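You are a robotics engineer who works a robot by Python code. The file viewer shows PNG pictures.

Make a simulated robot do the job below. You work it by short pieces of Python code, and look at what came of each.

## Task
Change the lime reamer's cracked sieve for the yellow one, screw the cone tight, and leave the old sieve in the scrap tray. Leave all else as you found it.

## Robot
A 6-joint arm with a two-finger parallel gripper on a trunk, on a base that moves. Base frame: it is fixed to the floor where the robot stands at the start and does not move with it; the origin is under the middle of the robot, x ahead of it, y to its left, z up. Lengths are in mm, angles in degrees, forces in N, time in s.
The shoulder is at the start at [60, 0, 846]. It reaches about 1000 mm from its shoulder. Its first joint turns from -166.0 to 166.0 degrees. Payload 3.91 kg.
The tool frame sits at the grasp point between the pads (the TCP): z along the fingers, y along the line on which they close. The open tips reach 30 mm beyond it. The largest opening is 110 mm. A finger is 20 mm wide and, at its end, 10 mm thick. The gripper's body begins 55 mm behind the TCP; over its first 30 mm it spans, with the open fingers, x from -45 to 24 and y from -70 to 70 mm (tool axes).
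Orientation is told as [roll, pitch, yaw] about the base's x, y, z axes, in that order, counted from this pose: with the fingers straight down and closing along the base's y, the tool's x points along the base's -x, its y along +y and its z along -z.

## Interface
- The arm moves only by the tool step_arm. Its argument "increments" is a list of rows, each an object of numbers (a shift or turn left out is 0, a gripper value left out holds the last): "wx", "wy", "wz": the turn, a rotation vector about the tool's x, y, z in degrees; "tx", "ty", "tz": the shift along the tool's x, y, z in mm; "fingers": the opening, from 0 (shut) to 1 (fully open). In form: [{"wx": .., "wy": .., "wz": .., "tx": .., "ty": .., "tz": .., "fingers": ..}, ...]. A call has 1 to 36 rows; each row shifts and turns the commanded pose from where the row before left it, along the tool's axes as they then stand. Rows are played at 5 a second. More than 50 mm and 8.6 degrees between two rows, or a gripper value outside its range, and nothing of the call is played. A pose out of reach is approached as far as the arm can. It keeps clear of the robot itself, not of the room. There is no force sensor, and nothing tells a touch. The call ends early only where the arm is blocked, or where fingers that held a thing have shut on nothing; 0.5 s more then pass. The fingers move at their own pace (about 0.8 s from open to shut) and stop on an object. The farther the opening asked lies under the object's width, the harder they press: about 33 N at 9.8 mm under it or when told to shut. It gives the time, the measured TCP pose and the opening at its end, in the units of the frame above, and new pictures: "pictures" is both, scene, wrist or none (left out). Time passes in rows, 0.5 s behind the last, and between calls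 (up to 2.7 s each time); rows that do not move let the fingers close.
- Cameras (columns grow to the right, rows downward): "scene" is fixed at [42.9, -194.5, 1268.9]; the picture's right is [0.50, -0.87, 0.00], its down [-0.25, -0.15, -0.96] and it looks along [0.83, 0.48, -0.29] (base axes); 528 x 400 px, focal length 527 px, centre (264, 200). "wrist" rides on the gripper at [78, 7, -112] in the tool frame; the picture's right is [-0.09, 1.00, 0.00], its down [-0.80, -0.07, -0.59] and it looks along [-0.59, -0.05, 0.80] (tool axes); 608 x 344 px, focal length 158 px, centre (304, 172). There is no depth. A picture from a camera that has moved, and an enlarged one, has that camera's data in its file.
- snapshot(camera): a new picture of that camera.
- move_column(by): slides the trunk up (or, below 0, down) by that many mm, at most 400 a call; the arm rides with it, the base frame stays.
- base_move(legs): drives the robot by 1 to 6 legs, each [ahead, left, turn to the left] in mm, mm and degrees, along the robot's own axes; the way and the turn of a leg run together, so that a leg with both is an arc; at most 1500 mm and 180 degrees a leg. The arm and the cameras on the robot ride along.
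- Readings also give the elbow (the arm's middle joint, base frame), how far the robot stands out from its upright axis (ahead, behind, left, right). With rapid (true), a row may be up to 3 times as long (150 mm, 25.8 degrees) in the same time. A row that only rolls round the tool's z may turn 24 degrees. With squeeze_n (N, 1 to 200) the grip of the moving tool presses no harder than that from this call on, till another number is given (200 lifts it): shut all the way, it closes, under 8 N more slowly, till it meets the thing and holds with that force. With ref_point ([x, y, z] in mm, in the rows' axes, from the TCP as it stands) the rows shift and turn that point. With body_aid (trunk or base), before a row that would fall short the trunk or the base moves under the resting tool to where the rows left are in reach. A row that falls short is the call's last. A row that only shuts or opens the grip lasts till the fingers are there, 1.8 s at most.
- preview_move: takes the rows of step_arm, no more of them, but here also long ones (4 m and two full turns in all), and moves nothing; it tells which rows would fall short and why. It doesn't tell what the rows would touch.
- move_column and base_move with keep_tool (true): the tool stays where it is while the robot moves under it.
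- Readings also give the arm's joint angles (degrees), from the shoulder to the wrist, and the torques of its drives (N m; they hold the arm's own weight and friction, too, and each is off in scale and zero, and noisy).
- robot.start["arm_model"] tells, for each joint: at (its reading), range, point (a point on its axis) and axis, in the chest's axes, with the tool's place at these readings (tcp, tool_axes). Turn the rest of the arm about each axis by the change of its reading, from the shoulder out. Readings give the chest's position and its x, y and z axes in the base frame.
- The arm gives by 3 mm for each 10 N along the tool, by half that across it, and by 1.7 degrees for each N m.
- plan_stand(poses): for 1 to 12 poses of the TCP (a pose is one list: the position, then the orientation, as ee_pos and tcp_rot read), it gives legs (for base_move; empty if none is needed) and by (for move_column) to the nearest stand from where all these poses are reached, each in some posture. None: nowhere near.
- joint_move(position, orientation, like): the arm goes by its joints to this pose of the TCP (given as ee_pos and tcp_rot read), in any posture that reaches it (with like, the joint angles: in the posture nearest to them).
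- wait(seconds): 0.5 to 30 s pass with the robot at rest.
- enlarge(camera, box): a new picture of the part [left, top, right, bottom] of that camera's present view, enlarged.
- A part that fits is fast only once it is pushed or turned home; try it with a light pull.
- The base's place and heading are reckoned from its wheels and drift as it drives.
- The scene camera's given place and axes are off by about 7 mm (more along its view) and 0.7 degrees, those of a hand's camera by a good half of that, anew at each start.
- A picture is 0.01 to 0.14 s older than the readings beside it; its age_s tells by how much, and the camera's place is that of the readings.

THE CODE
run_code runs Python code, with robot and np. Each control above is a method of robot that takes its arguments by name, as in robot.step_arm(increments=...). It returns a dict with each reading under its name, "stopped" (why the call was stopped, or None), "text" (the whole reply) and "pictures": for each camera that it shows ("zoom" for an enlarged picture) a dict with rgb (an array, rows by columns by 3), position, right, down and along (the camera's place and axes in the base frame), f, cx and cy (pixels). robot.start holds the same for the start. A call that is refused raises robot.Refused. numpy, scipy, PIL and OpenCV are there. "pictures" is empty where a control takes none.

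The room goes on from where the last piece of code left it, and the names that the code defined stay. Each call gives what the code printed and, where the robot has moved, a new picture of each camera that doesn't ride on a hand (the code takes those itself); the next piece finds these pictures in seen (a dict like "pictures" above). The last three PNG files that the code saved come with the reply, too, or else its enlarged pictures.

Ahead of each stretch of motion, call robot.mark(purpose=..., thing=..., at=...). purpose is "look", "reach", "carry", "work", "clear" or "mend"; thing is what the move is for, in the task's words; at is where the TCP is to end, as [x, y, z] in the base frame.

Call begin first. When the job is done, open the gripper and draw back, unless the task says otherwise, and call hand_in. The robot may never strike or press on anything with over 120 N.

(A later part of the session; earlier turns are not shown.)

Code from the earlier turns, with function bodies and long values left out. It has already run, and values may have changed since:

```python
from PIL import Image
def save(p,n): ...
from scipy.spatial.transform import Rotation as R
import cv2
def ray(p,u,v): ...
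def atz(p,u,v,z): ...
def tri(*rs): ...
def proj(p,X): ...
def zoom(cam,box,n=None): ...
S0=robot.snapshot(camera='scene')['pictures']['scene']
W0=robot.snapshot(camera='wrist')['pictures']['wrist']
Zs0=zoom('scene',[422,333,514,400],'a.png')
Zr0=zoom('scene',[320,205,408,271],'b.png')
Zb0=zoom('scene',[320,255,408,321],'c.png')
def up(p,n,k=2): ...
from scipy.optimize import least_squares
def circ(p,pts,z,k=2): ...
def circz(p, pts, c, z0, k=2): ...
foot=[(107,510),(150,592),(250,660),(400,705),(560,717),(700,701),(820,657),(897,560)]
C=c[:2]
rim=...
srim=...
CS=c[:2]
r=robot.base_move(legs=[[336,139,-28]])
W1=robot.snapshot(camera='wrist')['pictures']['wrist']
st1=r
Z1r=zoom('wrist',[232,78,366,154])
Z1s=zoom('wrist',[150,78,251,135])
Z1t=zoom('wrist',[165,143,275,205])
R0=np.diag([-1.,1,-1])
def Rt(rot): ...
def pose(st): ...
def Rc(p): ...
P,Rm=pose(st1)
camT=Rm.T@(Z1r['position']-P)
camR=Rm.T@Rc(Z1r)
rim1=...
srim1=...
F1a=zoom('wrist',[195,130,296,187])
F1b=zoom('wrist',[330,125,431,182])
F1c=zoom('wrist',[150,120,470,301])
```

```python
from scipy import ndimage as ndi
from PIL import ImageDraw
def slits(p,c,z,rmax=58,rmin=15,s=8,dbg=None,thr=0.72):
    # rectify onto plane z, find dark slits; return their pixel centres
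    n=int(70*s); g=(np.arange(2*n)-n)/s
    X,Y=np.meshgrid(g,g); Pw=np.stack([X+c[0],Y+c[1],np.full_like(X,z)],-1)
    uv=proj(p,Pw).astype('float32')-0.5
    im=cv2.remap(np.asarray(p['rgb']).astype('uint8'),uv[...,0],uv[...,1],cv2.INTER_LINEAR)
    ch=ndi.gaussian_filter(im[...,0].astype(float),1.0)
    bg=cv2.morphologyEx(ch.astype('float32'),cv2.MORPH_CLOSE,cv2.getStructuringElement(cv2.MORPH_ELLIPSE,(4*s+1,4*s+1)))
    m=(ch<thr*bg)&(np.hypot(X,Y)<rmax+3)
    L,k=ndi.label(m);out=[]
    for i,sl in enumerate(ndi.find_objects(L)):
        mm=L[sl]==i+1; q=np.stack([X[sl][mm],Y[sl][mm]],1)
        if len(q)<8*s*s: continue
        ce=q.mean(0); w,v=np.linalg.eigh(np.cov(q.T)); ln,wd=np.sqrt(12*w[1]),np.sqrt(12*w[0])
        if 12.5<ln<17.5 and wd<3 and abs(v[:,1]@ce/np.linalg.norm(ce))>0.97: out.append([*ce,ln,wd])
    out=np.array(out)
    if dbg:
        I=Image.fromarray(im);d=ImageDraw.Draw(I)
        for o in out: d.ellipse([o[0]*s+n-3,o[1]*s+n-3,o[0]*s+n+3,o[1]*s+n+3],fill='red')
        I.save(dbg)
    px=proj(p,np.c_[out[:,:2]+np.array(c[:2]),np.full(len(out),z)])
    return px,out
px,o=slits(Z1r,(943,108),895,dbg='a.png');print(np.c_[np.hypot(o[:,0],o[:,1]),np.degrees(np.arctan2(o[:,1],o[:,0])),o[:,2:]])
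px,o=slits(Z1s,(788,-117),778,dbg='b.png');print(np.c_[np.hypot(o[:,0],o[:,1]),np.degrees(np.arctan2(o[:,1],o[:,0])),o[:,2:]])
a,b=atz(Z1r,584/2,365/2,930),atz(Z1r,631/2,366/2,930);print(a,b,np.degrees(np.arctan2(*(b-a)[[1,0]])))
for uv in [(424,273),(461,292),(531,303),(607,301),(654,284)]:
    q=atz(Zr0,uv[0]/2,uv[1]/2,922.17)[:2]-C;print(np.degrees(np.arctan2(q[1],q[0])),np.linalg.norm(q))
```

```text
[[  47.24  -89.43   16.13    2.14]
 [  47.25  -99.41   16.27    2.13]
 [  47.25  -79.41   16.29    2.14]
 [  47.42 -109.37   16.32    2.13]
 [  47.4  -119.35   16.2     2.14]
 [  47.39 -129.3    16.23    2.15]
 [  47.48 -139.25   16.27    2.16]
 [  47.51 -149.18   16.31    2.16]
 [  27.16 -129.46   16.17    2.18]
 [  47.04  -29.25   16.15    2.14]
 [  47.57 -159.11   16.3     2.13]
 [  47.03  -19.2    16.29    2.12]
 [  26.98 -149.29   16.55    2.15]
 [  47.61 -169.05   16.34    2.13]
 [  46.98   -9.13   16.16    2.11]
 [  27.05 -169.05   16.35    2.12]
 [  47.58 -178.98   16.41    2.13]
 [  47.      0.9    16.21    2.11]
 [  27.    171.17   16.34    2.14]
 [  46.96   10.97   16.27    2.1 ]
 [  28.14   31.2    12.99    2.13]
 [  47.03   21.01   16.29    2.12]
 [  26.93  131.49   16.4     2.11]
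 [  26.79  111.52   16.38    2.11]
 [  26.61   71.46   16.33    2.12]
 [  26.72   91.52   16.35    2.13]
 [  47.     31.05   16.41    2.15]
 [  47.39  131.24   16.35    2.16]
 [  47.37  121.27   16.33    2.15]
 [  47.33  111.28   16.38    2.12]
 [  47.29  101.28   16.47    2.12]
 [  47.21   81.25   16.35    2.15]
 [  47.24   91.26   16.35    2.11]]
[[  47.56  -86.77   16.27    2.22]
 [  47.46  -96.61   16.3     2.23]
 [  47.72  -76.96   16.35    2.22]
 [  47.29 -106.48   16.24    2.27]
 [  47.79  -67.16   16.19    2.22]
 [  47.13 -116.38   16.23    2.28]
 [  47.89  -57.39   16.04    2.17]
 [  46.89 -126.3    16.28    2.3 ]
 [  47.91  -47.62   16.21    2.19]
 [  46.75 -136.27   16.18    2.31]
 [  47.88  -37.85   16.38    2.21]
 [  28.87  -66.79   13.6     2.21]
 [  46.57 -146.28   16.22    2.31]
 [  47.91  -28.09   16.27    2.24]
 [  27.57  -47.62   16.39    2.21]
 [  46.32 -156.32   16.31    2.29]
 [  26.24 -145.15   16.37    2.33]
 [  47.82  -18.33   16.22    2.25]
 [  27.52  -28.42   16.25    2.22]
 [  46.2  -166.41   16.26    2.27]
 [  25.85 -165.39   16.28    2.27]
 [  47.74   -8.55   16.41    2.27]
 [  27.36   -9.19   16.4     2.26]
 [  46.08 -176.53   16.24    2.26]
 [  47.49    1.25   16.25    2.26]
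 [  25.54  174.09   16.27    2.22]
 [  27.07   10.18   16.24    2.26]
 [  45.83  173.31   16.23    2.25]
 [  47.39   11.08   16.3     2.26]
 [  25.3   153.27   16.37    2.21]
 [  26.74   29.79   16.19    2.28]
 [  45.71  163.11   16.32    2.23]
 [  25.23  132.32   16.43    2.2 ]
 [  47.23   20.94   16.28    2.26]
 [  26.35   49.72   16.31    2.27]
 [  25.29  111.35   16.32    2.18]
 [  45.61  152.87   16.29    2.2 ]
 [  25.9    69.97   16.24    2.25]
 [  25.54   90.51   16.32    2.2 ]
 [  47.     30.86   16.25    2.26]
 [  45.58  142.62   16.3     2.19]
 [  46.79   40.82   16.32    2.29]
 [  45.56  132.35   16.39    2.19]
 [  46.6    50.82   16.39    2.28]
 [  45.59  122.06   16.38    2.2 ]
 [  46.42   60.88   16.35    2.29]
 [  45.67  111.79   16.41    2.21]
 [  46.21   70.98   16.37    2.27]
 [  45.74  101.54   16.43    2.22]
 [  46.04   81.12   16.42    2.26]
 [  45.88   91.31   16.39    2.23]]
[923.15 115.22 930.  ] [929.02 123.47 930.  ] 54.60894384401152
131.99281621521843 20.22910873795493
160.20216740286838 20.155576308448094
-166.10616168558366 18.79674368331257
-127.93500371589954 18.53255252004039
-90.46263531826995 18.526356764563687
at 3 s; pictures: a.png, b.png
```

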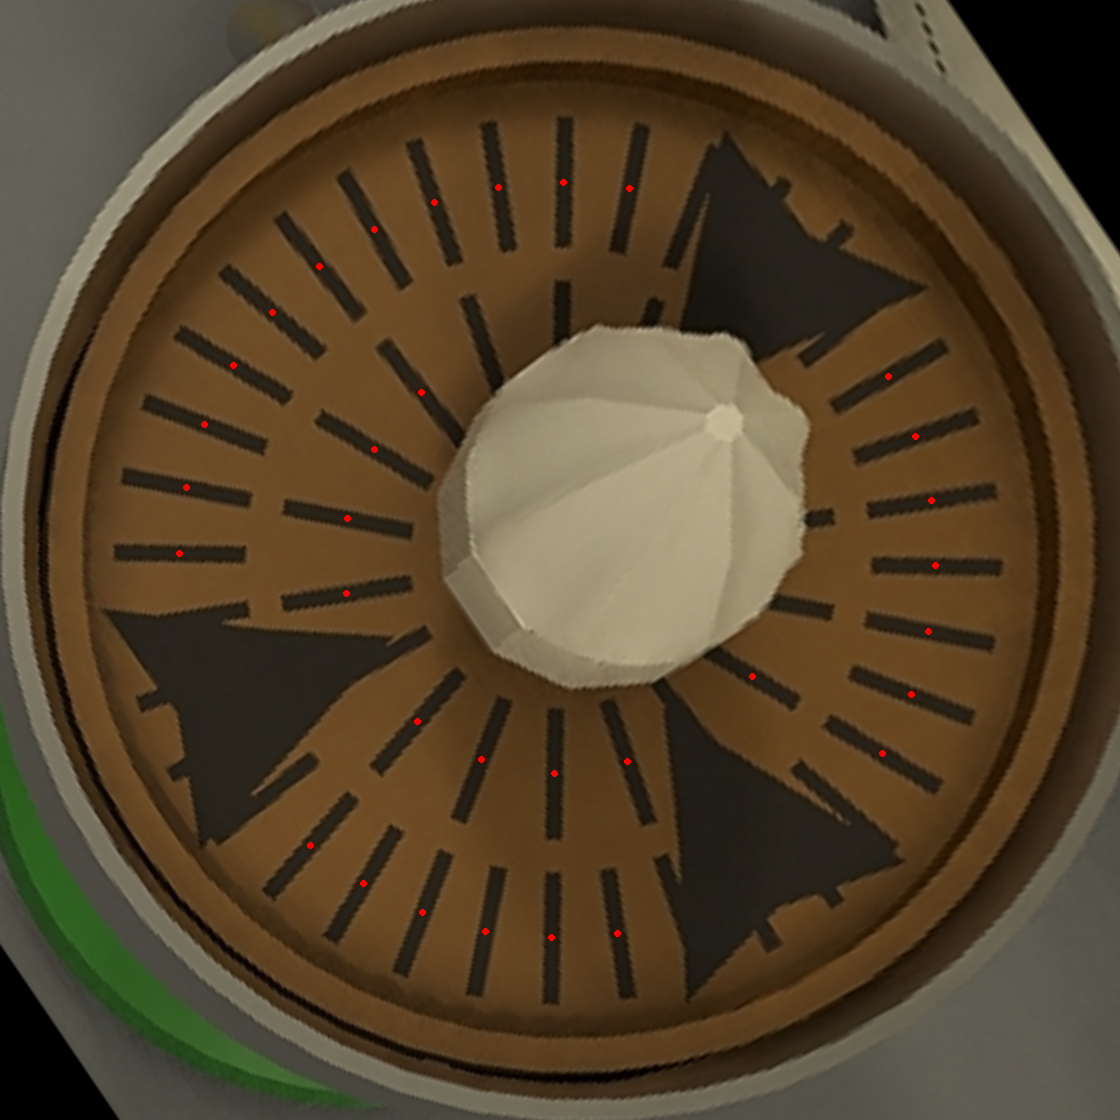

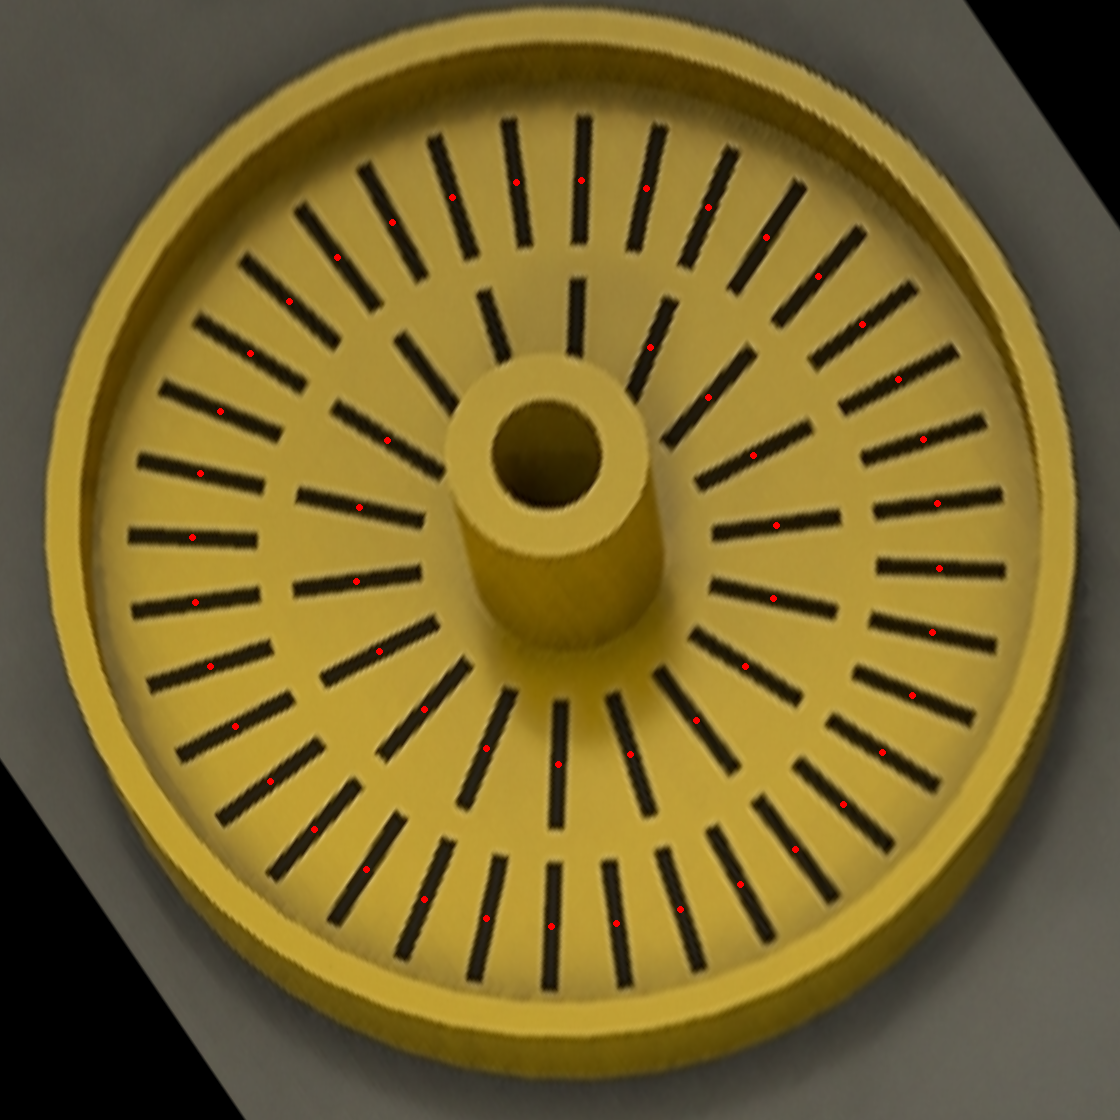

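```python
from scipy.spatial.transform import Slerp
from scipy.interpolate import CubicSpline
class G: pass
G.st=st1; G.P,G.R=pose(st1); G.f=1.0
def Ry(yaw): return Rt([0,0,yaw])
def rows_from(poses,fing=None):
    P,Rm=G.P.copy(),G.R.copy();rows=[]
    for i,(p,r) in enumerate(poses):
        t=Rm.T@(np.array(p)-P); w=np.degrees(R.from_matrix(Rm.T@r).as_rotvec())
        row=dict(tx=t[0],ty=t[1],tz=t[2],wx=w[0],wy=w[1],wz=w[2])
        row={k:round(float(v),4) for k,v in row.items()}
        if fing is not None and fing[i] is not None: row['fingers']=float(fing[i])
        rows.append(row);P,Rm=np.array(p,float),r
    return rows,P,Rm
def play(poses,fing=None,**kw):
    rows,P,Rm=rows_from(poses,fing)
    r=robot.step_arm(increments=rows,**kw)
    G.P,G.R,G.st=P,Rm,r
    print('t',r['t'],'pos',r['ee_pos'],'aim',P.round(1),'rot',r['tcp_rot'],'w',r['gripper_width'],'stop',r['stopped'],'\n   j',r['joint angles'],'tq',r['joint torques'])
    return r
def ease(n):
    v=np.minimum(np.minimum(np.arange(1,n+1),np.arange(n,0,-1)),2.5);return np.cumsum(v)/v.sum()
def line(p1,y0,y1,n):
    p0=G.P.copy();return [(p0+(np.array(p1)-p0)*s,Ry(y0+(y1-y0)*s)) for s in ease(n)]
def boxfor(c,z,rad=72,cam='wrist'):
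    p=robot.snapshot(camera=cam)['pictures'][cam];H,W=p['rgb'].shape[:2]
    a=np.linspace(0,6.28,40);uv=proj(p,np.c_[c[0]+rad*np.cos(a),c[1]+rad*np.sin(a),np.full(40,z)])
    lo,hi=uv.min(0),uv.max(0)
    return [int(max(0,lo[0])),int(max(0,lo[1])),int(min(W,hi[0]+1)),int(min(H,hi[1]+1))]
ps=line((936,116,1080),-29.2,-92,10)
print(robot.preview_move(increments=rows_from(ps)[0])['text'])
try: print(robot.preview_move(increments=[dict(wz=20,tz=5)])['text'])
except Exception as e: print(e)
robot.mark(purpose="reach",thing="cone of the lime reamer",at=[943,108,947])
st2=play(ps,[1-0.2*s for s in ease(10)])
Z2r=zoom('wrist',boxfor((943,108),895));up(Z2r,'a.png')
W2=robot.snapshot(camera='wrist')['pictures']['wrist'];up(W2,'b.png')
```

```text
every row is in reach
every row is in reach
t 5.2 pos [935.4, 117.7, 1081.0] aim [ 936.  116. 1080.] rot [0.3, -0.1, -92.2] w 87.9 stop None 
   j [-44.8, 28.9, 0.0, 46.9, -0.2, 103.9, 109.2] tq [1.31, -19.75, 1.02, -9.39, -1.0, -0.16, -0.41]
at 5 s; pictures: scene, a.png, b.png
```

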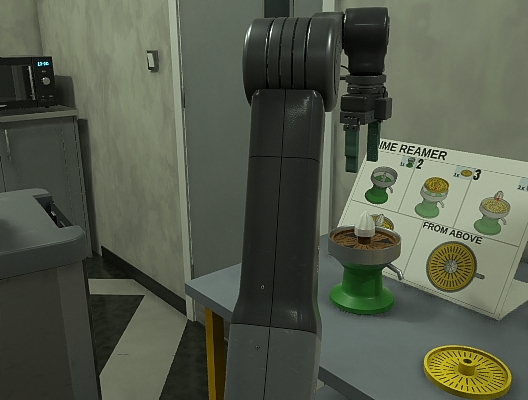

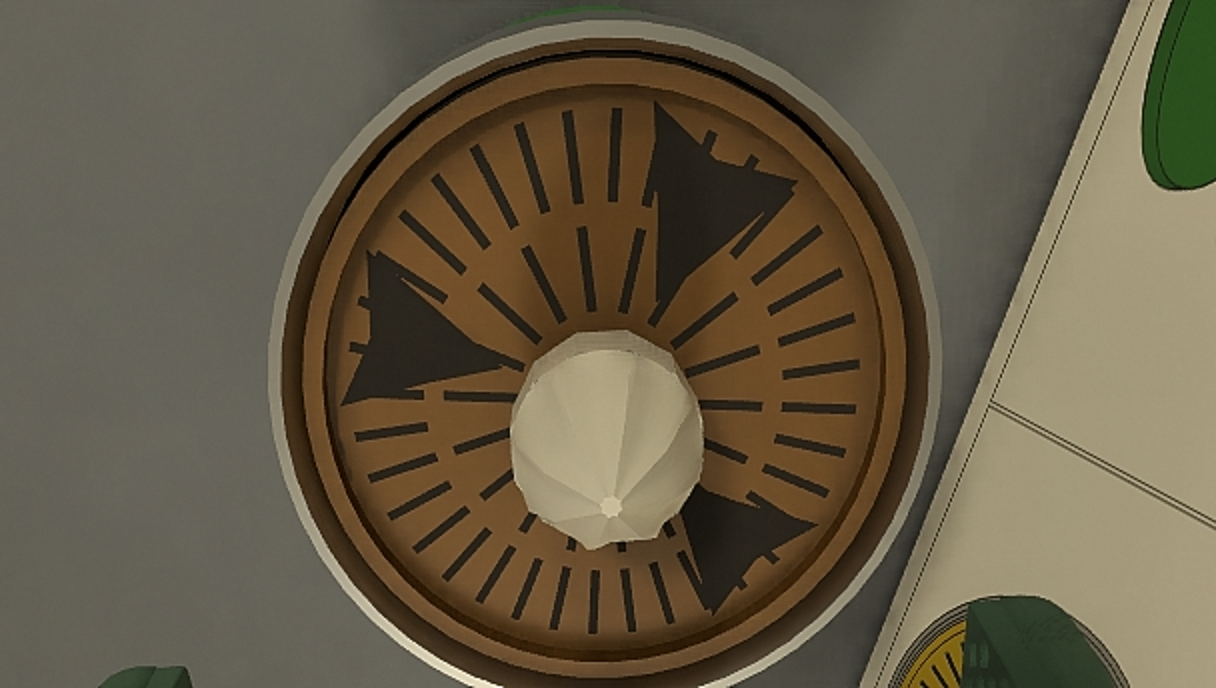

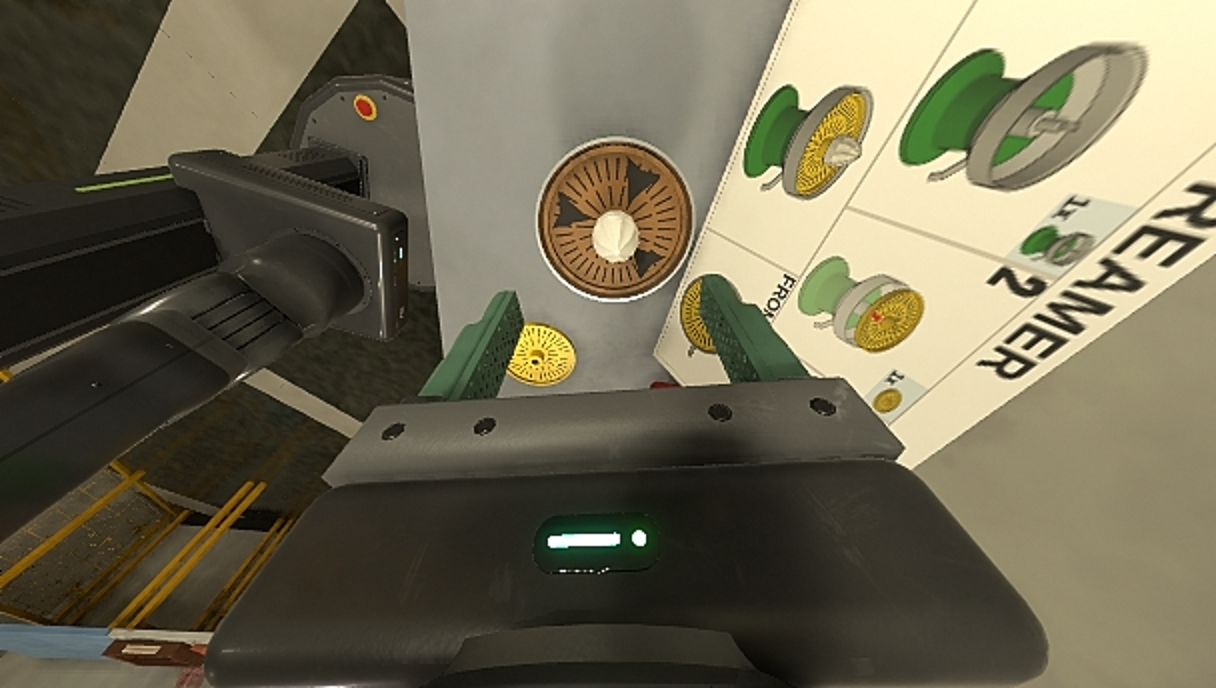

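```python
Z2s=zoom('wrist',boxfor((788,-117),778))
F2=zoom('wrist',[220,125,400,226])
Sc2=zoom('scene',[310,80,430,171])
ps=line((943,108,1020),-92,-148,7)
st3=play(ps,[0.8-0.25*s for s in ease(7)])
Z3r=zoom('wrist',boxfor((943,108),895));up(Z3r,'a.png')
W3=robot.snapshot(camera='wrist')['pictures']['wrist'];up(W3,'b.png')
Z3s=zoom('wrist',boxfor((788,-117),778))
F3=zoom('wrist',[250,130,360,192])
Sc3=zoom('scene',[290,140,440,254]);up(Sc3,'c.png')
print(st3['text'])
```

```text
Traceback (most recent call last):
  File "code14", line 6, in <module>
    st3=play(ps,[0.8-0.25*s for s in ease(7)])
  File "code13", line 18, in play
    r=robot.step_arm(increments=rows,**kw)
Refused: row 3 steps farther than a row can; nothing moved
at 5 s; pictures: scene, 039_zoom.png, 040_zoom.png, 041_zoom.png
```

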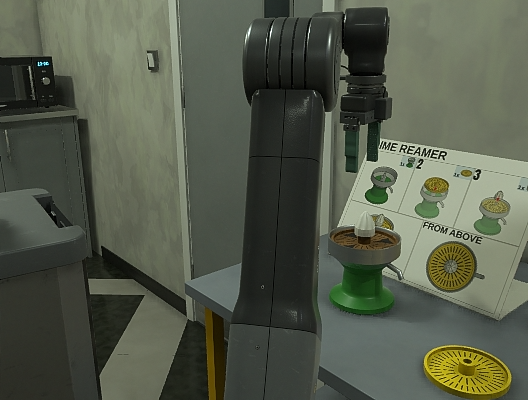

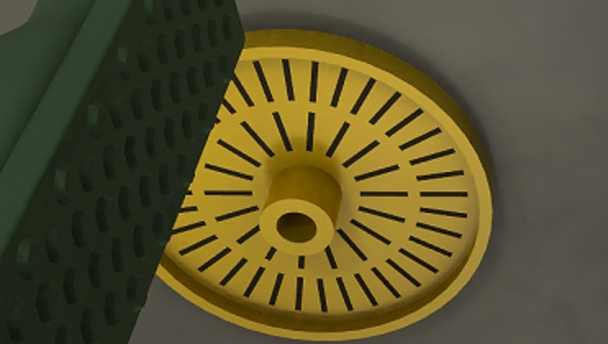

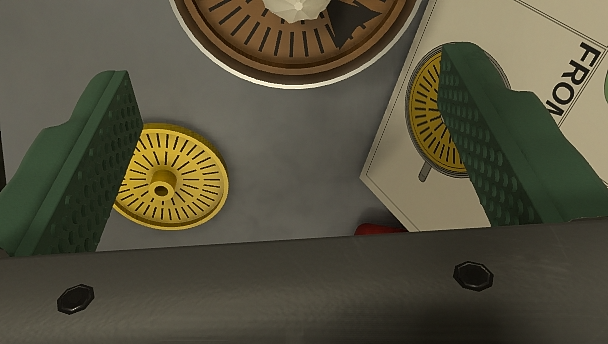

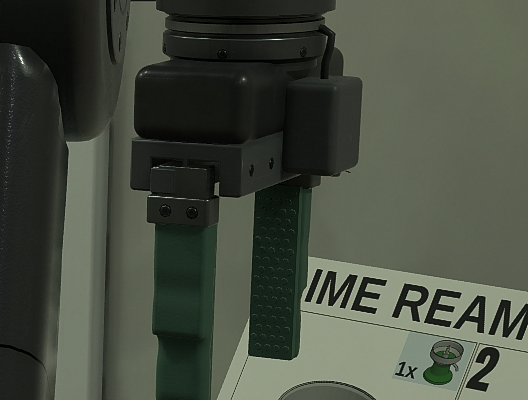

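```python
ps=line((943,108,1020),-92,-148,9)
st3=play(ps,[0.8-0.25*s for s in ease(9)])
Z3r=zoom('wrist',boxfor((943,108),895));up(Z3r,'a.png')
W3=robot.snapshot(camera='wrist')['pictures']['wrist'];up(W3,'b.png')
Z3s=zoom('wrist',boxfor((788,-117),778))
F3=zoom('wrist',[250,130,360,192])
Sc3=zoom('scene',[290,140,440,254]);up(Sc3,'c.png')
print(st3['text'])
```

```text
t 8.1 pos [941.3, 107.1, 1022.0] aim [ 943.  108. 1020.] rot [-0.1, 0.0, -147.9] w 61.9 stop None 
   j [-43.7, 29.5, 0.0, 55.3, 0.1, 95.2, 164.0] tq [1.01, -21.1, 0.84, -9.01, -1.14, -0.12, -0.36]
t: 8.1
ee_pos: [941.3, 107.1, 1022.0]
tcp_rot: [-0.1, 0.0, -147.9]
gripper_width: 61.9
joint angles: [-43.7, 29.5, 0.0, 55.3, 0.1, 95.2, 164.0]
joint torques: [1.01, -21.1, 0.84, -9.01, -1.14, -0.12, -0.36]
elbow: [575.9, 70.7, 1244.9]
joints allow a turn about the tool's z of: [0.0, -330.0]
trunk travel left (down, up): [-261.0, 279.0]
robot x, y, heading: [357.7, 52.5, -27.6]
stands out: [559.0, 280.0, 417.0, 280.0]
chest position: [359.2, 51.7, 846.1]
chest axes: [[0.8859, -0.464, -0.0008], [0.464, 0.8859, -0.0012], [0.0013, 0.0006, 1.0]]
at 8 s; pictures: scene, a.png, b.png, c.png
```

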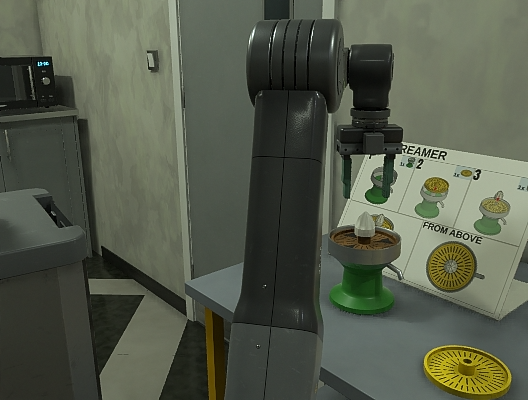

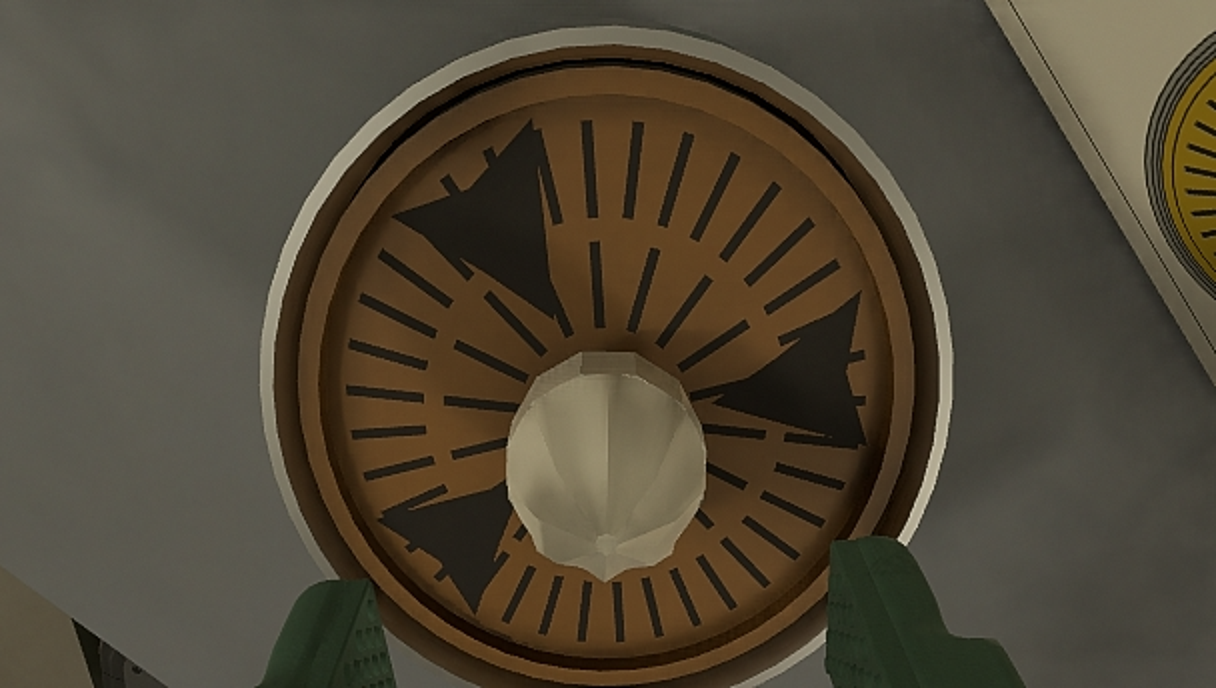

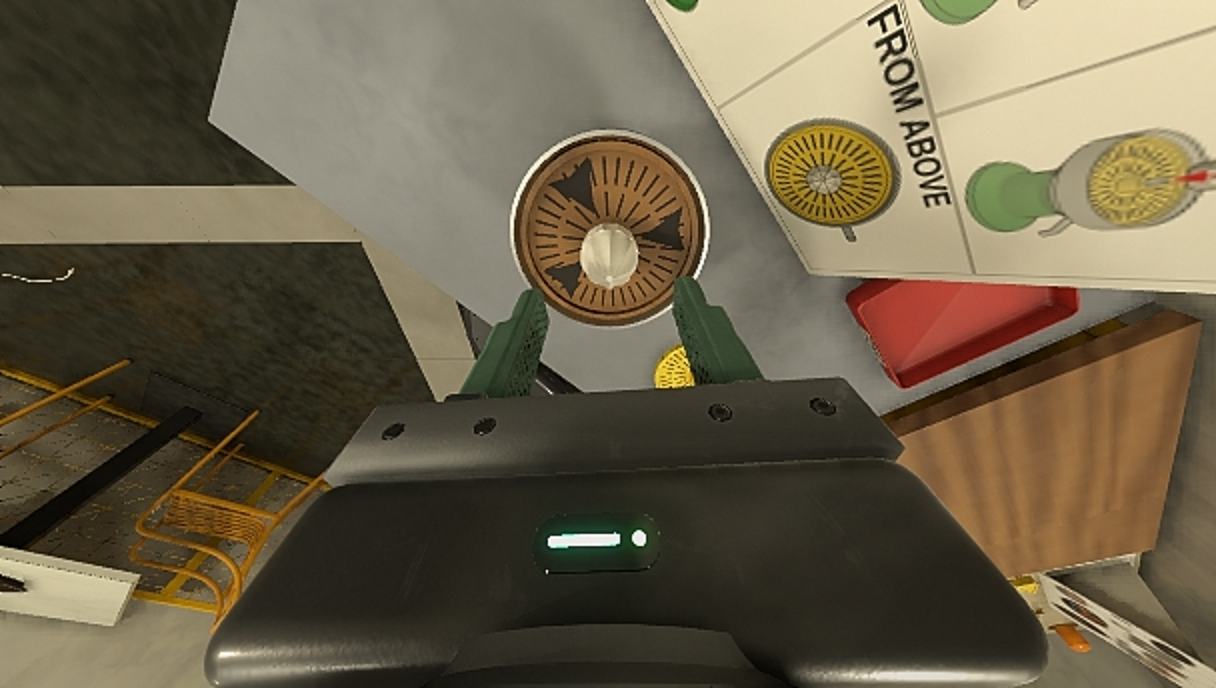

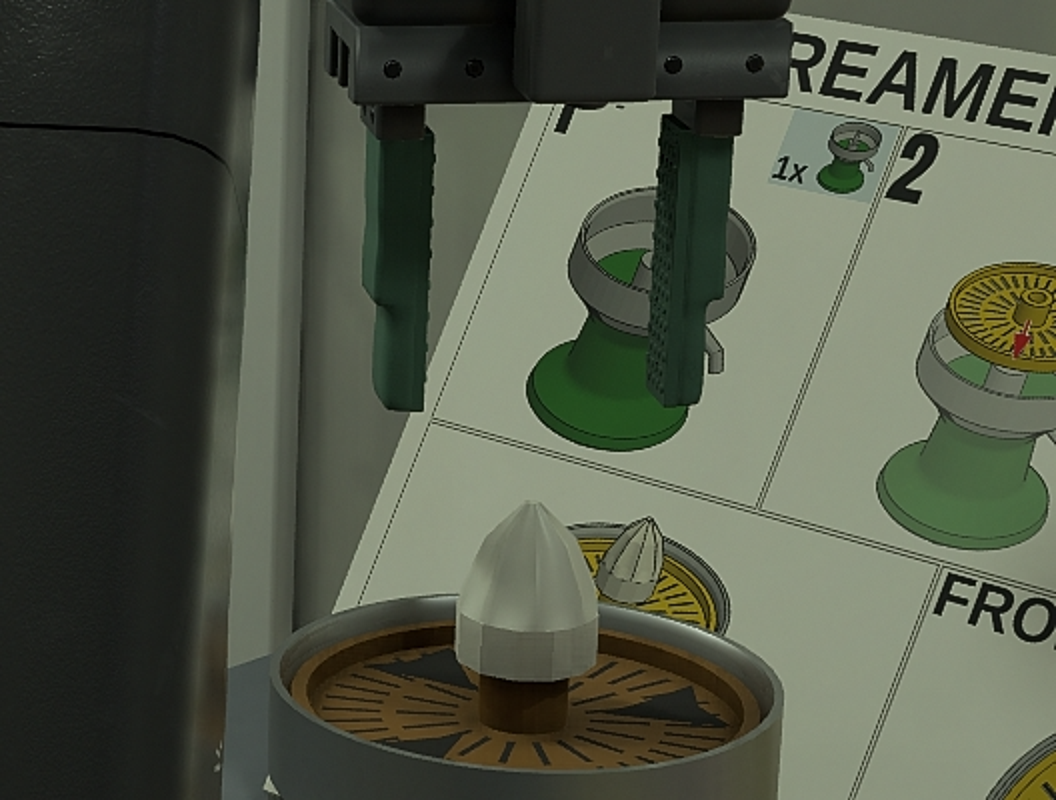

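```python
Z3t=zoom('wrist',[410,125,550,205]);up(Z3t,'a.png')
up(F2,'b.png');up(F3,'c.png')
def pat(o):
    r=np.hypot(o[:,0],o[:,1]);good=np.abs(o[:,2]-np.median(o[:,2]))<0.45
    q=o[good&(r>37),:2]
    s=least_squares(lambda x:np.linalg.norm(q-x[:2],axis=1)-x[2],[0,0,47]).x
    a=np.arctan2(o[:,1]-s[1],o[:,0]-s[0]);ph=np.degrees(np.angle(np.exp(36j*a[good]).sum()))/36
    k=np.round((np.degrees(a)-ph)/10)
    return good,r>37,k,s,ph
OBS=[]
for vi,(p,which,c,z) in enumerate([(Z1r,0,(943,108),895),(Z2r,0,(943,108),895),(Z3r,0,(943,108),895),(Z1s,1,(788,-117),778),(Z2s,1,(788,-117),778),(Z3s,1,(788,-117),778)]):
    try:
        px,o=slits(p,c,z);g,outer,k,s,ph=pat(o)
        print(vi,len(o),g.sum(),s[:2]+c,s[2],ph)
        OBS.append((vi%3,which,((px-[p['cx'],p['cy']])/p['f'])[g],outer[g],k[g]))
    except Exception as e: print(vi,'fail',e)
for p,st in ((Z1r,st1),(Z2r,st2),(Z3r,st3)):
    P,Rm=pose(st);print(Rm.T@(p['position']-P),np.degrees(R.from_matrix(camR.T@Rm.T@Rc(p)).as_rotvec()))
P,Rm=pose(robot.start);print(Rm.T@(W0['position']-P))
```

```text
0 33 32 [942.72 107.98] 47.26177669597254 0.9513088686938114
1 33 30 [941.43 106.96] 47.64480620379344 0.8888280226951472
2 33 30 [940.8  106.94] 48.022694684093935 0.9276555619815368
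3 51 50 [ 788.81 -117.83] 46.75033144945206 2.3205524862198224
4 41 40 [ 787.39 -120.05] 47.0838997994655 2.1982801554608233
5 14 13 [ 787.53 -121.23] 46.77266093345521 2.3427505453201736
[  77.47    7.71 -112.38] [-0. -0. -0.]
[  77.1     6.82 -112.  ] [-0.09 -0.04 -0.09]
[  80.07    5.77 -111.81] [-0.12  0.    0.05]
[  77.72    6.3  -111.9 ]
at 8 s; pictures: a.png, b.png, c.png
```

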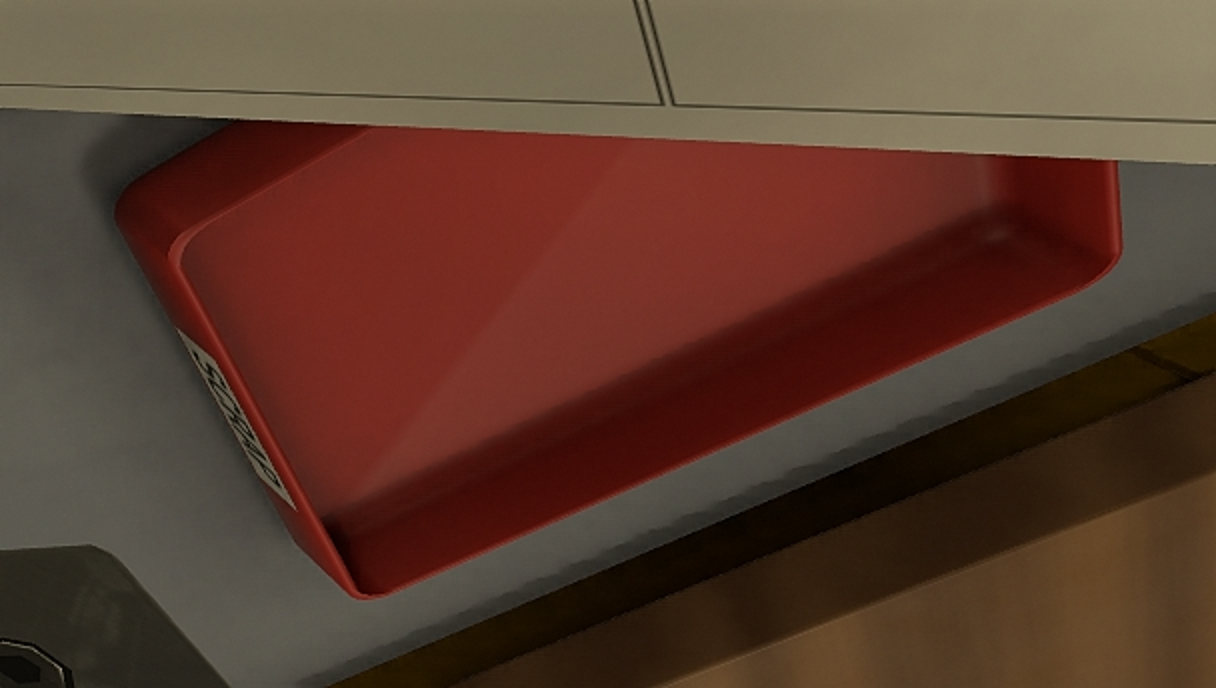

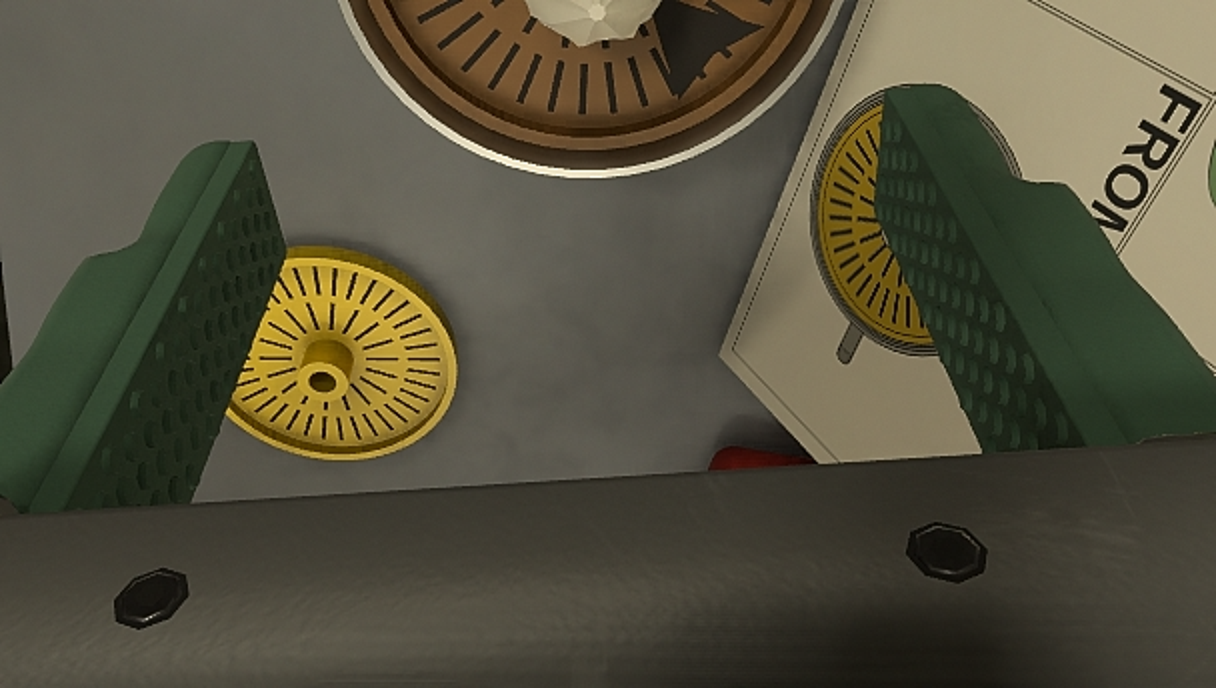

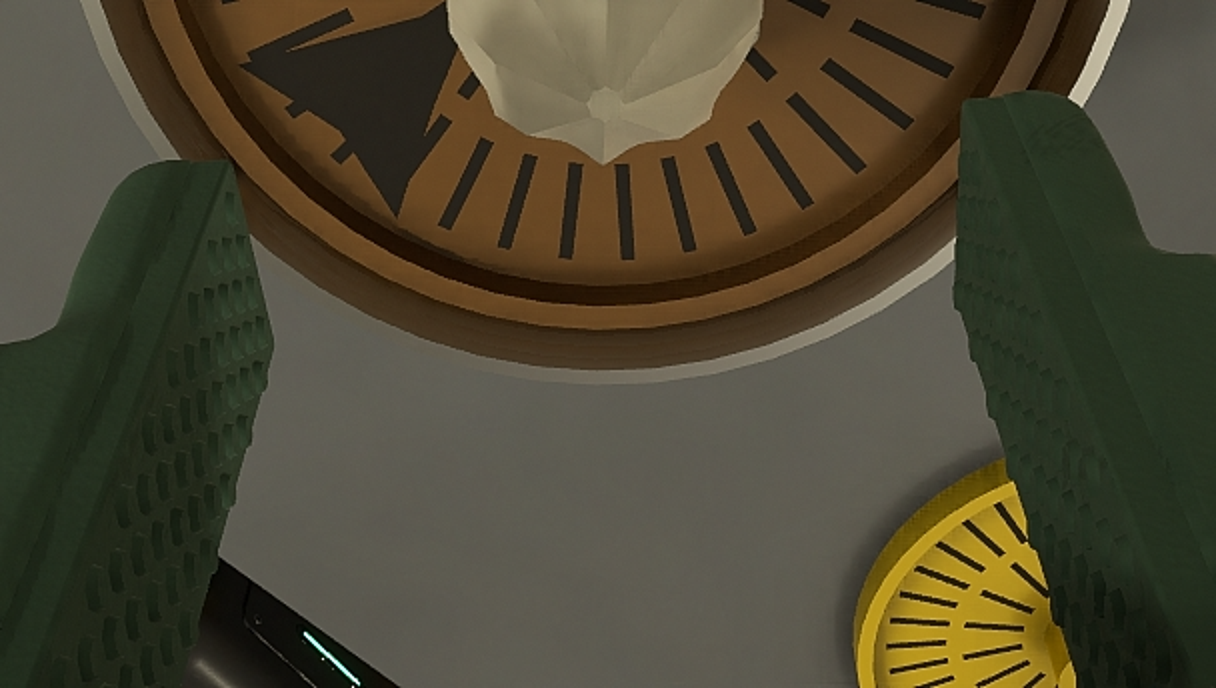

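```python
camT0=np.array([78.0,6.8,-112.0])
camR0=R.from_matrix([pose(s)[1].T@Rc(p) for p,s in ((Z1r,st1),(Z2r,st2),(Z3r,st3),(W0,robot.start))]).mean().as_matrix()
def tool_from_cam(p):
    Rm=R.from_matrix(Rc(p)@camR0.T).as_matrix();return p['position']-Rm@camT0,Rm
def nrm(p,u,v,k=2): return np.array([(u/k-p['cx'])/p['f'],(v/k-p['cy'])/p['f']])
FO=[(nrm(F1a,622,196),1,-1,109.9),(nrm(F1a,690,397),-1,-1,109.9),(nrm(F1b,396,144),1,1,109.9),(nrm(F1b,365,359),-1,1,109.9),
(nrm(F2,253,140),1,-1,87.9),(nrm(F2,286,254),-1,-1,87.9),(nrm(F2,885,88),1,1,87.9),(nrm(F2,874,207),-1,1,87.9),
(nrm(F3,233,159),1,-1,61.9),(nrm(F3,274,348),-1,-1,61.9),(nrm(F3,962,99),1,1,61.9),(nrm(F3,953,294),-1,1,61.9)]
VIEWS=[(Z1r,st1),(Z2r,st2),(Z3r,st3)]
for p,s in VIEWS: print(tool_from_cam(p)[0],s['ee_pos'])
rv=lambda w:R.from_rotvec(np.radians(w)).as_matrix()
def BA(OBS,VIEWS,objs0,usef=1.0):
    no=len(objs0)
    def unpack(x): return camT0+x[:3],rv(x[3:6])@camR0,x[6:8],x[8:11],x[11:13],x[13:13+4*no].reshape(-1,4),x[13+4*no:].reshape(-1,6)
    def f(x):
        cT,cR,rad,fg,tilt,ob,dv=unpack(x);res=[x[:3]/4,x[3:6]/0.4,(fg-[10,0,30])/[0.5,0.5,0.5],tilt/0.2]
        TP=[]
        for (p,s),d in zip(VIEWS,dv):
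            P,Rm=tool_from_cam(p);P=P+d[:3];Rm=rv(d[3:])@Rm;TP.append((P,Rm))
            P2,R2=pose(s)
            res+=[d[:3]/0.6,d[3:]/0.08,(P-P2)/0.8,np.degrees(R.from_matrix(Rm@R2.T).as_rotvec())/0.1]
        for vi,w,uv,outer,k in OBS:
            P,Rm=TP[vi];r=np.where(outer,rad[0],rad[1]);a=np.radians(ob[w,3]+10*k)
            X=np.c_[r*np.cos(a),r*np.sin(a),0*a]@rv([*tilt,0]).T+ob[w,:3]
            Xc=((X-P)@Rm-cT)@cR;res.append(((Xc[:,:2]/Xc[:,2:]-uv)/0.0004).ravel())
        for uv,sx,sy,w in FO:
            Xc=(np.array([sx*fg[0],sy*(w/2+fg[1]),fg[2]])-cT)@cR;res.append(usef*(Xc[:2]/Xc[2]-uv)/0.0012)
        return np.concatenate(res)
    x0=np.r_[np.zeros(6),47,26.5,10,0,30,0,0,np.ravel(objs0),np.zeros(6*len(VIEWS))]
    s=least_squares(f,x0,loss='soft_l1');sd=np.sqrt(np.diag(np.linalg.inv(s.jac.T@s.jac)))
    u=unpack(s.x)
    print('cost',s.cost,'cam',s.x[:6],sd[:6],'\nrad',u[2],sd[6:8],'fing',u[3],'tilt',u[4],'\nobj',u[5],sd[13:13+4*no],'\nviews',[ (tool_from_cam(p)[0]+d[:3]).round(2) for (p,_),d in zip(VIEWS,u[6])],'\n',u[6],'\nfres',s.fun[-2*len(FO):])
    return u
u=BA(OBS,VIEWS,[[942,107,896,0.9],[788,-119,778,2.3]],0)
u=BA(OBS,VIEWS,[[942,107,896,0.9],[788,-119,778,2.3]],1)
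```

```text
[ 915.18  138.93 1127.33] [914.3, 138.3, 1127.0]
[ 935.34  116.7  1081.08] [935.4, 117.7, 1081.0]
[ 942.4   108.94 1021.92] [941.3, 107.1, 1022.0]
cost 14.65595674912317 cam [-2.66 -0.27  0.14  0.1  -0.04  0.05] [0.82 0.79 4.   0.06 0.06 0.4 ] 
rad [45.65 25.81] [0.32 0.18] fing [10. -0. 30.] tilt [-0.02  0.04] 
obj [[ 941.02  107.9   906.94    0.9 ]
 [ 791.5  -113.36  790.03    2.22]] [0.53 0.53 4.47 0.4  1.88 1.93 4.92 0.4 ] 
views [array([ 914.64,  138.78, 1127.42]), array([ 935.58,  116.68, 1080.64]), array([ 941.93,  108.82, 1022.11])] 
 [[-0.54 -0.15  0.1  -0.06  0.01 -0.02]
 [ 0.24 -0.02 -0.44  0.05 -0.06  0.05]
 [-0.48 -0.12  0.18  0.04  0.01 -0.  ]] 
fres [ 0. -0.  0. -0. -0. -0. -0. -0.  0. -0.  0. -0. -0. -0. -0. -0.  0. -0.
  0. -0. -0. -0. -0. -0.]
cost 20.05390854961591 cam [-2.6  -0.2   4.27  0.1  -0.04  0.17] [0.43 0.25 0.89 0.06 0.06 0.09] 
rad [45.68 25.82] [0.24 0.14] fing [ 9.69  0.62 29.96] tilt [-0.02  0.03] 
obj [[ 940.96  107.89  902.64    0.78]
 [ 790.9  -113.17  785.64    2.11]] [0.39 0.49 1.4  0.1  1.   1.47 1.99 0.11] 
views [array([ 914.71,  138.88, 1127.45]), array([ 935.57,  116.65, 1080.64]), array([ 941.87,  108.72, 1022.08])] 
 [[-0.48 -0.05  0.13 -0.06  0.01 -0.02]
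 [ 0.23 -0.05 -0.44  0.05 -0.06  0.05]
 [-0.53 -0.22  0.15  0.05  0.01 -0.  ]] 
fres [-0.68  0.2  -0.52 -0.01  0.11 -0.89  0.26 -0.21  0.89  0.18  1.08 -0.32
 -0.27  0.49 -0.5   1.72 -1.08 -0.1   0.51 -0.98 -0.27 -0.01  0.56  0.24]
at 8 s; pictures: none, as the robot has not moved
```

```python
cT,cR,RAD=u[0],u[1],u[2]; OB=u[5].copy()
def wfix(p,P=None,Rm=None):
    P0,Rm0=tool_from_cam(p)
    P=P0 if P is None else np.array(P);Rm=Rm0 if Rm is None else Rm
    q=dict(p);M=Rm@cR;q.update(position=P+Rm@cT,right=M[:,0],down=M[:,1],along=M[:,2]);return q
SO=[]
for p,w,c,z in ((Zr0,0,C,890),(Zs0,1,CS,771)):
    px,o=slits(p,c,z,thr=0.8);g,outer,k,s,ph=pat(o);print(len(o),g.sum(),s,ph)
    r_=np.where(outer,RAD[0],RAD[1]);a=np.radians(OB[w,3]+10*k)
    X=np.c_[r_*np.cos(a),r_*np.sin(a),0*a]+OB[w,:3]
    SO.append((X[g],((px-[p['cx'],p['cy']])/p['f'])[g]))
def fs(x):
    M=rv(x[3:])@Rc(S0);res=[x[:3]/7,x[3:]/0.7]
    for X,uv in SO:
        Xc=(X-S0['position']-x[:3])@M;res.append(((Xc[:,:2]/Xc[:,2:]-uv)/0.0002).ravel())
    return np.concatenate(res)
ss=least_squares(fs,np.zeros(6),loss='soft_l1');print(ss.x,ss.cost);SX=ss.x
def sfix(p):
    q=dict(p);M=rv(SX[3:])@Rc(S0);q.update(position=S0['position']+SX[:3],right=M[:,0],down=M[:,1],along=M[:,2]);return q
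print(Sc3['position'],Sc3['along'])
A=OB[0,:2].copy();q=sfix(Zr0)
print('rim',circz(q,rim,A,905))
print('cone top ring',circz(q,[(424,273),(461,292),(531,303),(607,301),(654,284),(660,262)],A,930))
print('cone bot ring',circz(q,[(420,355),(458,376),(528,388),(604,386),(651,367),(658,345)],A,918))
print('old rim',circz(q,[(134,395),(175,337),(300,296),(410,285),(670,299),(800,333),(900,383),(938,440)],A,905))
print('tip',tri(ray(q,547/2,81/2),(np.array([*A,0]),np.array([0,0,1.]))))
print('foot',circz(sfix(Zb0),foot,A,780))
q=sfix(Zs0);Y=OB[1,:2].copy()
print('bottom',circz(q,[(20,450),(60,545),(200,665),(400,760),(520,793),(880,772),(980,705)],Y,780))
print('rim',circz(q,srim,Y,790))
print('hubtop',circz(q,[(424,340),(450,382),(500,403),(550,408),(600,396),(618,370),(590,332),(500,301),(450,308)],Y,803))
print('hole',circz(q,[(469,346),(500,325),(550,336),(574,363),(535,383),(490,371)],Y,803))
P3=np.array([941.87,108.72,1022.08]);R3=tool_from_cam(Z3r)[1]
print('tips in scene',[(2*proj(sfix(Sc3),P3+R3@np.array([x,y,30]))).round(0) for x in(-9.7,9.7) for y in(-31.5,31.5)])
t3,t1=wfix(Z3t),wfix(Z1t)
print('tray corner top',tri(ray(t3,362/2,602/2),ray(t1,230/2,440/2)))
for uv in ((165,245),(362,603),(1125,272),(1115,160),(365,127)): print(atz(t3,uv[0]/2,uv[1]/2,822))
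print('tray foot',atz(t3,112/2,200/2,781),atz(t1,284/2,385/2,781))
S=sfix(S0);print('card',atz(S,499,320,781),atz(S,528,300,781),atz(S,334.5,301-0,781),atz(sfix(Zr0),88/2,575/2,781))
w2=wfix(W2);print('card R',tri(ray(S,442,157),ray(w2,995/2,365/2)),'2',tri(ray(S,420,164),ray(w2,1008/2,285/2)),'1',tri(ray(S,380,145),ray(w2,1215/2,180/2)))
```

```text
22 20 [ 0.08 -0.13 46.75] 1.763848269372839
49 37 [-0.39 -0.24 46.98] 2.726448621206514
[-3.38 -0.16  3.38  0.54  0.2  -0.03] 2.9498949774792402
[  42.9 -194.5 1268.9] [ 0.83  0.48 -0.29]
rim (array([914.44,  68.03]), np.float64(1.030082304685834))
cone top ring (array([934.31,  18.93]), np.float64(0.4129545414426907))
cone bot ring (array([920.48,  19.12]), np.float64(0.22075575773265044))
old rim (array([908.38,  62.68]), np.float64(1.1055496363732118))
tip (array([940.92, 108.  , 964.25]), [0.10934922680867296, 0.10934922680869347])
foot (array([784.88,  63.19]), np.float64(1.3420730063617654))
bottom (array([780.96,  61.85]), np.float64(0.5604604107343008))
rim (array([791.75,  61.89]), np.float64(1.020058730025383))
hubtop (array([803.32,  12.16]), np.float64(0.7635161911530144))
hole (array([803.49,   6.57]), np.float64(0.1226727513660757))
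tips in scene [array([424., 412.]), array([664., 407.]), array([410., 391.]), array([645., 387.])]
tray corner top (array([ 914.76, -368.39,  811.21]), [0.6635674461082904, 0.6635674461081794])
[ 977.72 -183.87  822.  ]
[ 917.81 -352.58  822.  ]
[1086.34 -415.34  822.  ]
[1100.99 -372.82  822.  ]
[1022.36 -198.58  822.  ]
tray foot [ 976.59 -201.    781.  ] [ 915.2  -369.13  781.  ]
card [ 988.24 -136.37  781.  ] [1097.41 -175.74  781.  ] [912.44 152.7  781.  ] [1131.8   262.32  781.  ]
card R (array([1180.45,   25.78, 1030.17]), [0.9265964633312904, 0.9265964633312114]) 2 (array([1183.19,   71.91, 1008.43]), [0.26885009909480956, 0.2688500990947325]) 1 (array([1156.11,  148.97, 1055.77]), [9.21648640173133, 9.216486401731576])
at 8 s; pictures: none, as the robot has not moved
```

```python
def locate(w=0,c=None,z=None,n=None,thr=0.72):
    # place of a sieve's slit pattern relative to the tool, from the wrist camera
    c=OB[w,:2] if c is None else np.array(c); z=OB[w,2] if z is None else z
    p=zoom('wrist',boxfor(c,z));q=wfix(p)
    if n: up(p,n)
    px,o=slits(q,c,z,thr=thr);g,outer,k,s,ph=pat(o)
    P,Rm=tool_from_cam(p);r_=np.where(outer,RAD[0],RAD[1])[g]
    def f(x):
        a=np.radians(x[3]+10*k[g]);X=np.c_[r_*np.cos(a),r_*np.sin(a),0*a]@rv([x[4],x[5],0]).T+x[:3]
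        return np.r_[((proj(q,X)-px[g])/0.15).ravel(),x[4:]/2]
    x=least_squares(f,[*(c+s[:2]),z,ph,0,0],loss='soft_l1').x
    print('   slits',g.sum(),'pattern',x,'tcp(cam)',P,'tcp-pattern',P-x[:3],'tool z',Rm[:,2].round(4).tolist())
    G.pic=p
    return x,P,Rm
G.P=np.array([941.9,108.7,1021.6])
play(line((941.0,107.9,952.0),-148,-148,6))
x,P,Rm=locate(n='a.png');print('tcp',OB[0,:3]+P-x[:3])
sc=zoom('scene',[315,180,420,290]);up(sc,'b.png')
```

```text
t 9.7 pos [940.6, 107.1, 951.5] aim [941.  107.9 952. ] rot [-0.1, 0.0, -147.9] w 61.9 stop None 
   j [-43.6, 30.8, 0.0, 64.7, 0.1, 84.5, 163.8] tq [0.8, -20.86, 0.97, -8.61, -1.09, -0.23, -0.36]
   slits 20 pattern [940.73 107.53 901.36   0.73   0.08   0.02] tcp(cam) [940.52 107.16 950.53] tcp-pattern [-0.21 -0.38 49.17] tool z [-0.0021, 0.0004, -1.0]
tcp [940.75 107.52 951.82]
at 10 s; pictures: scene, a.png, b.png
```

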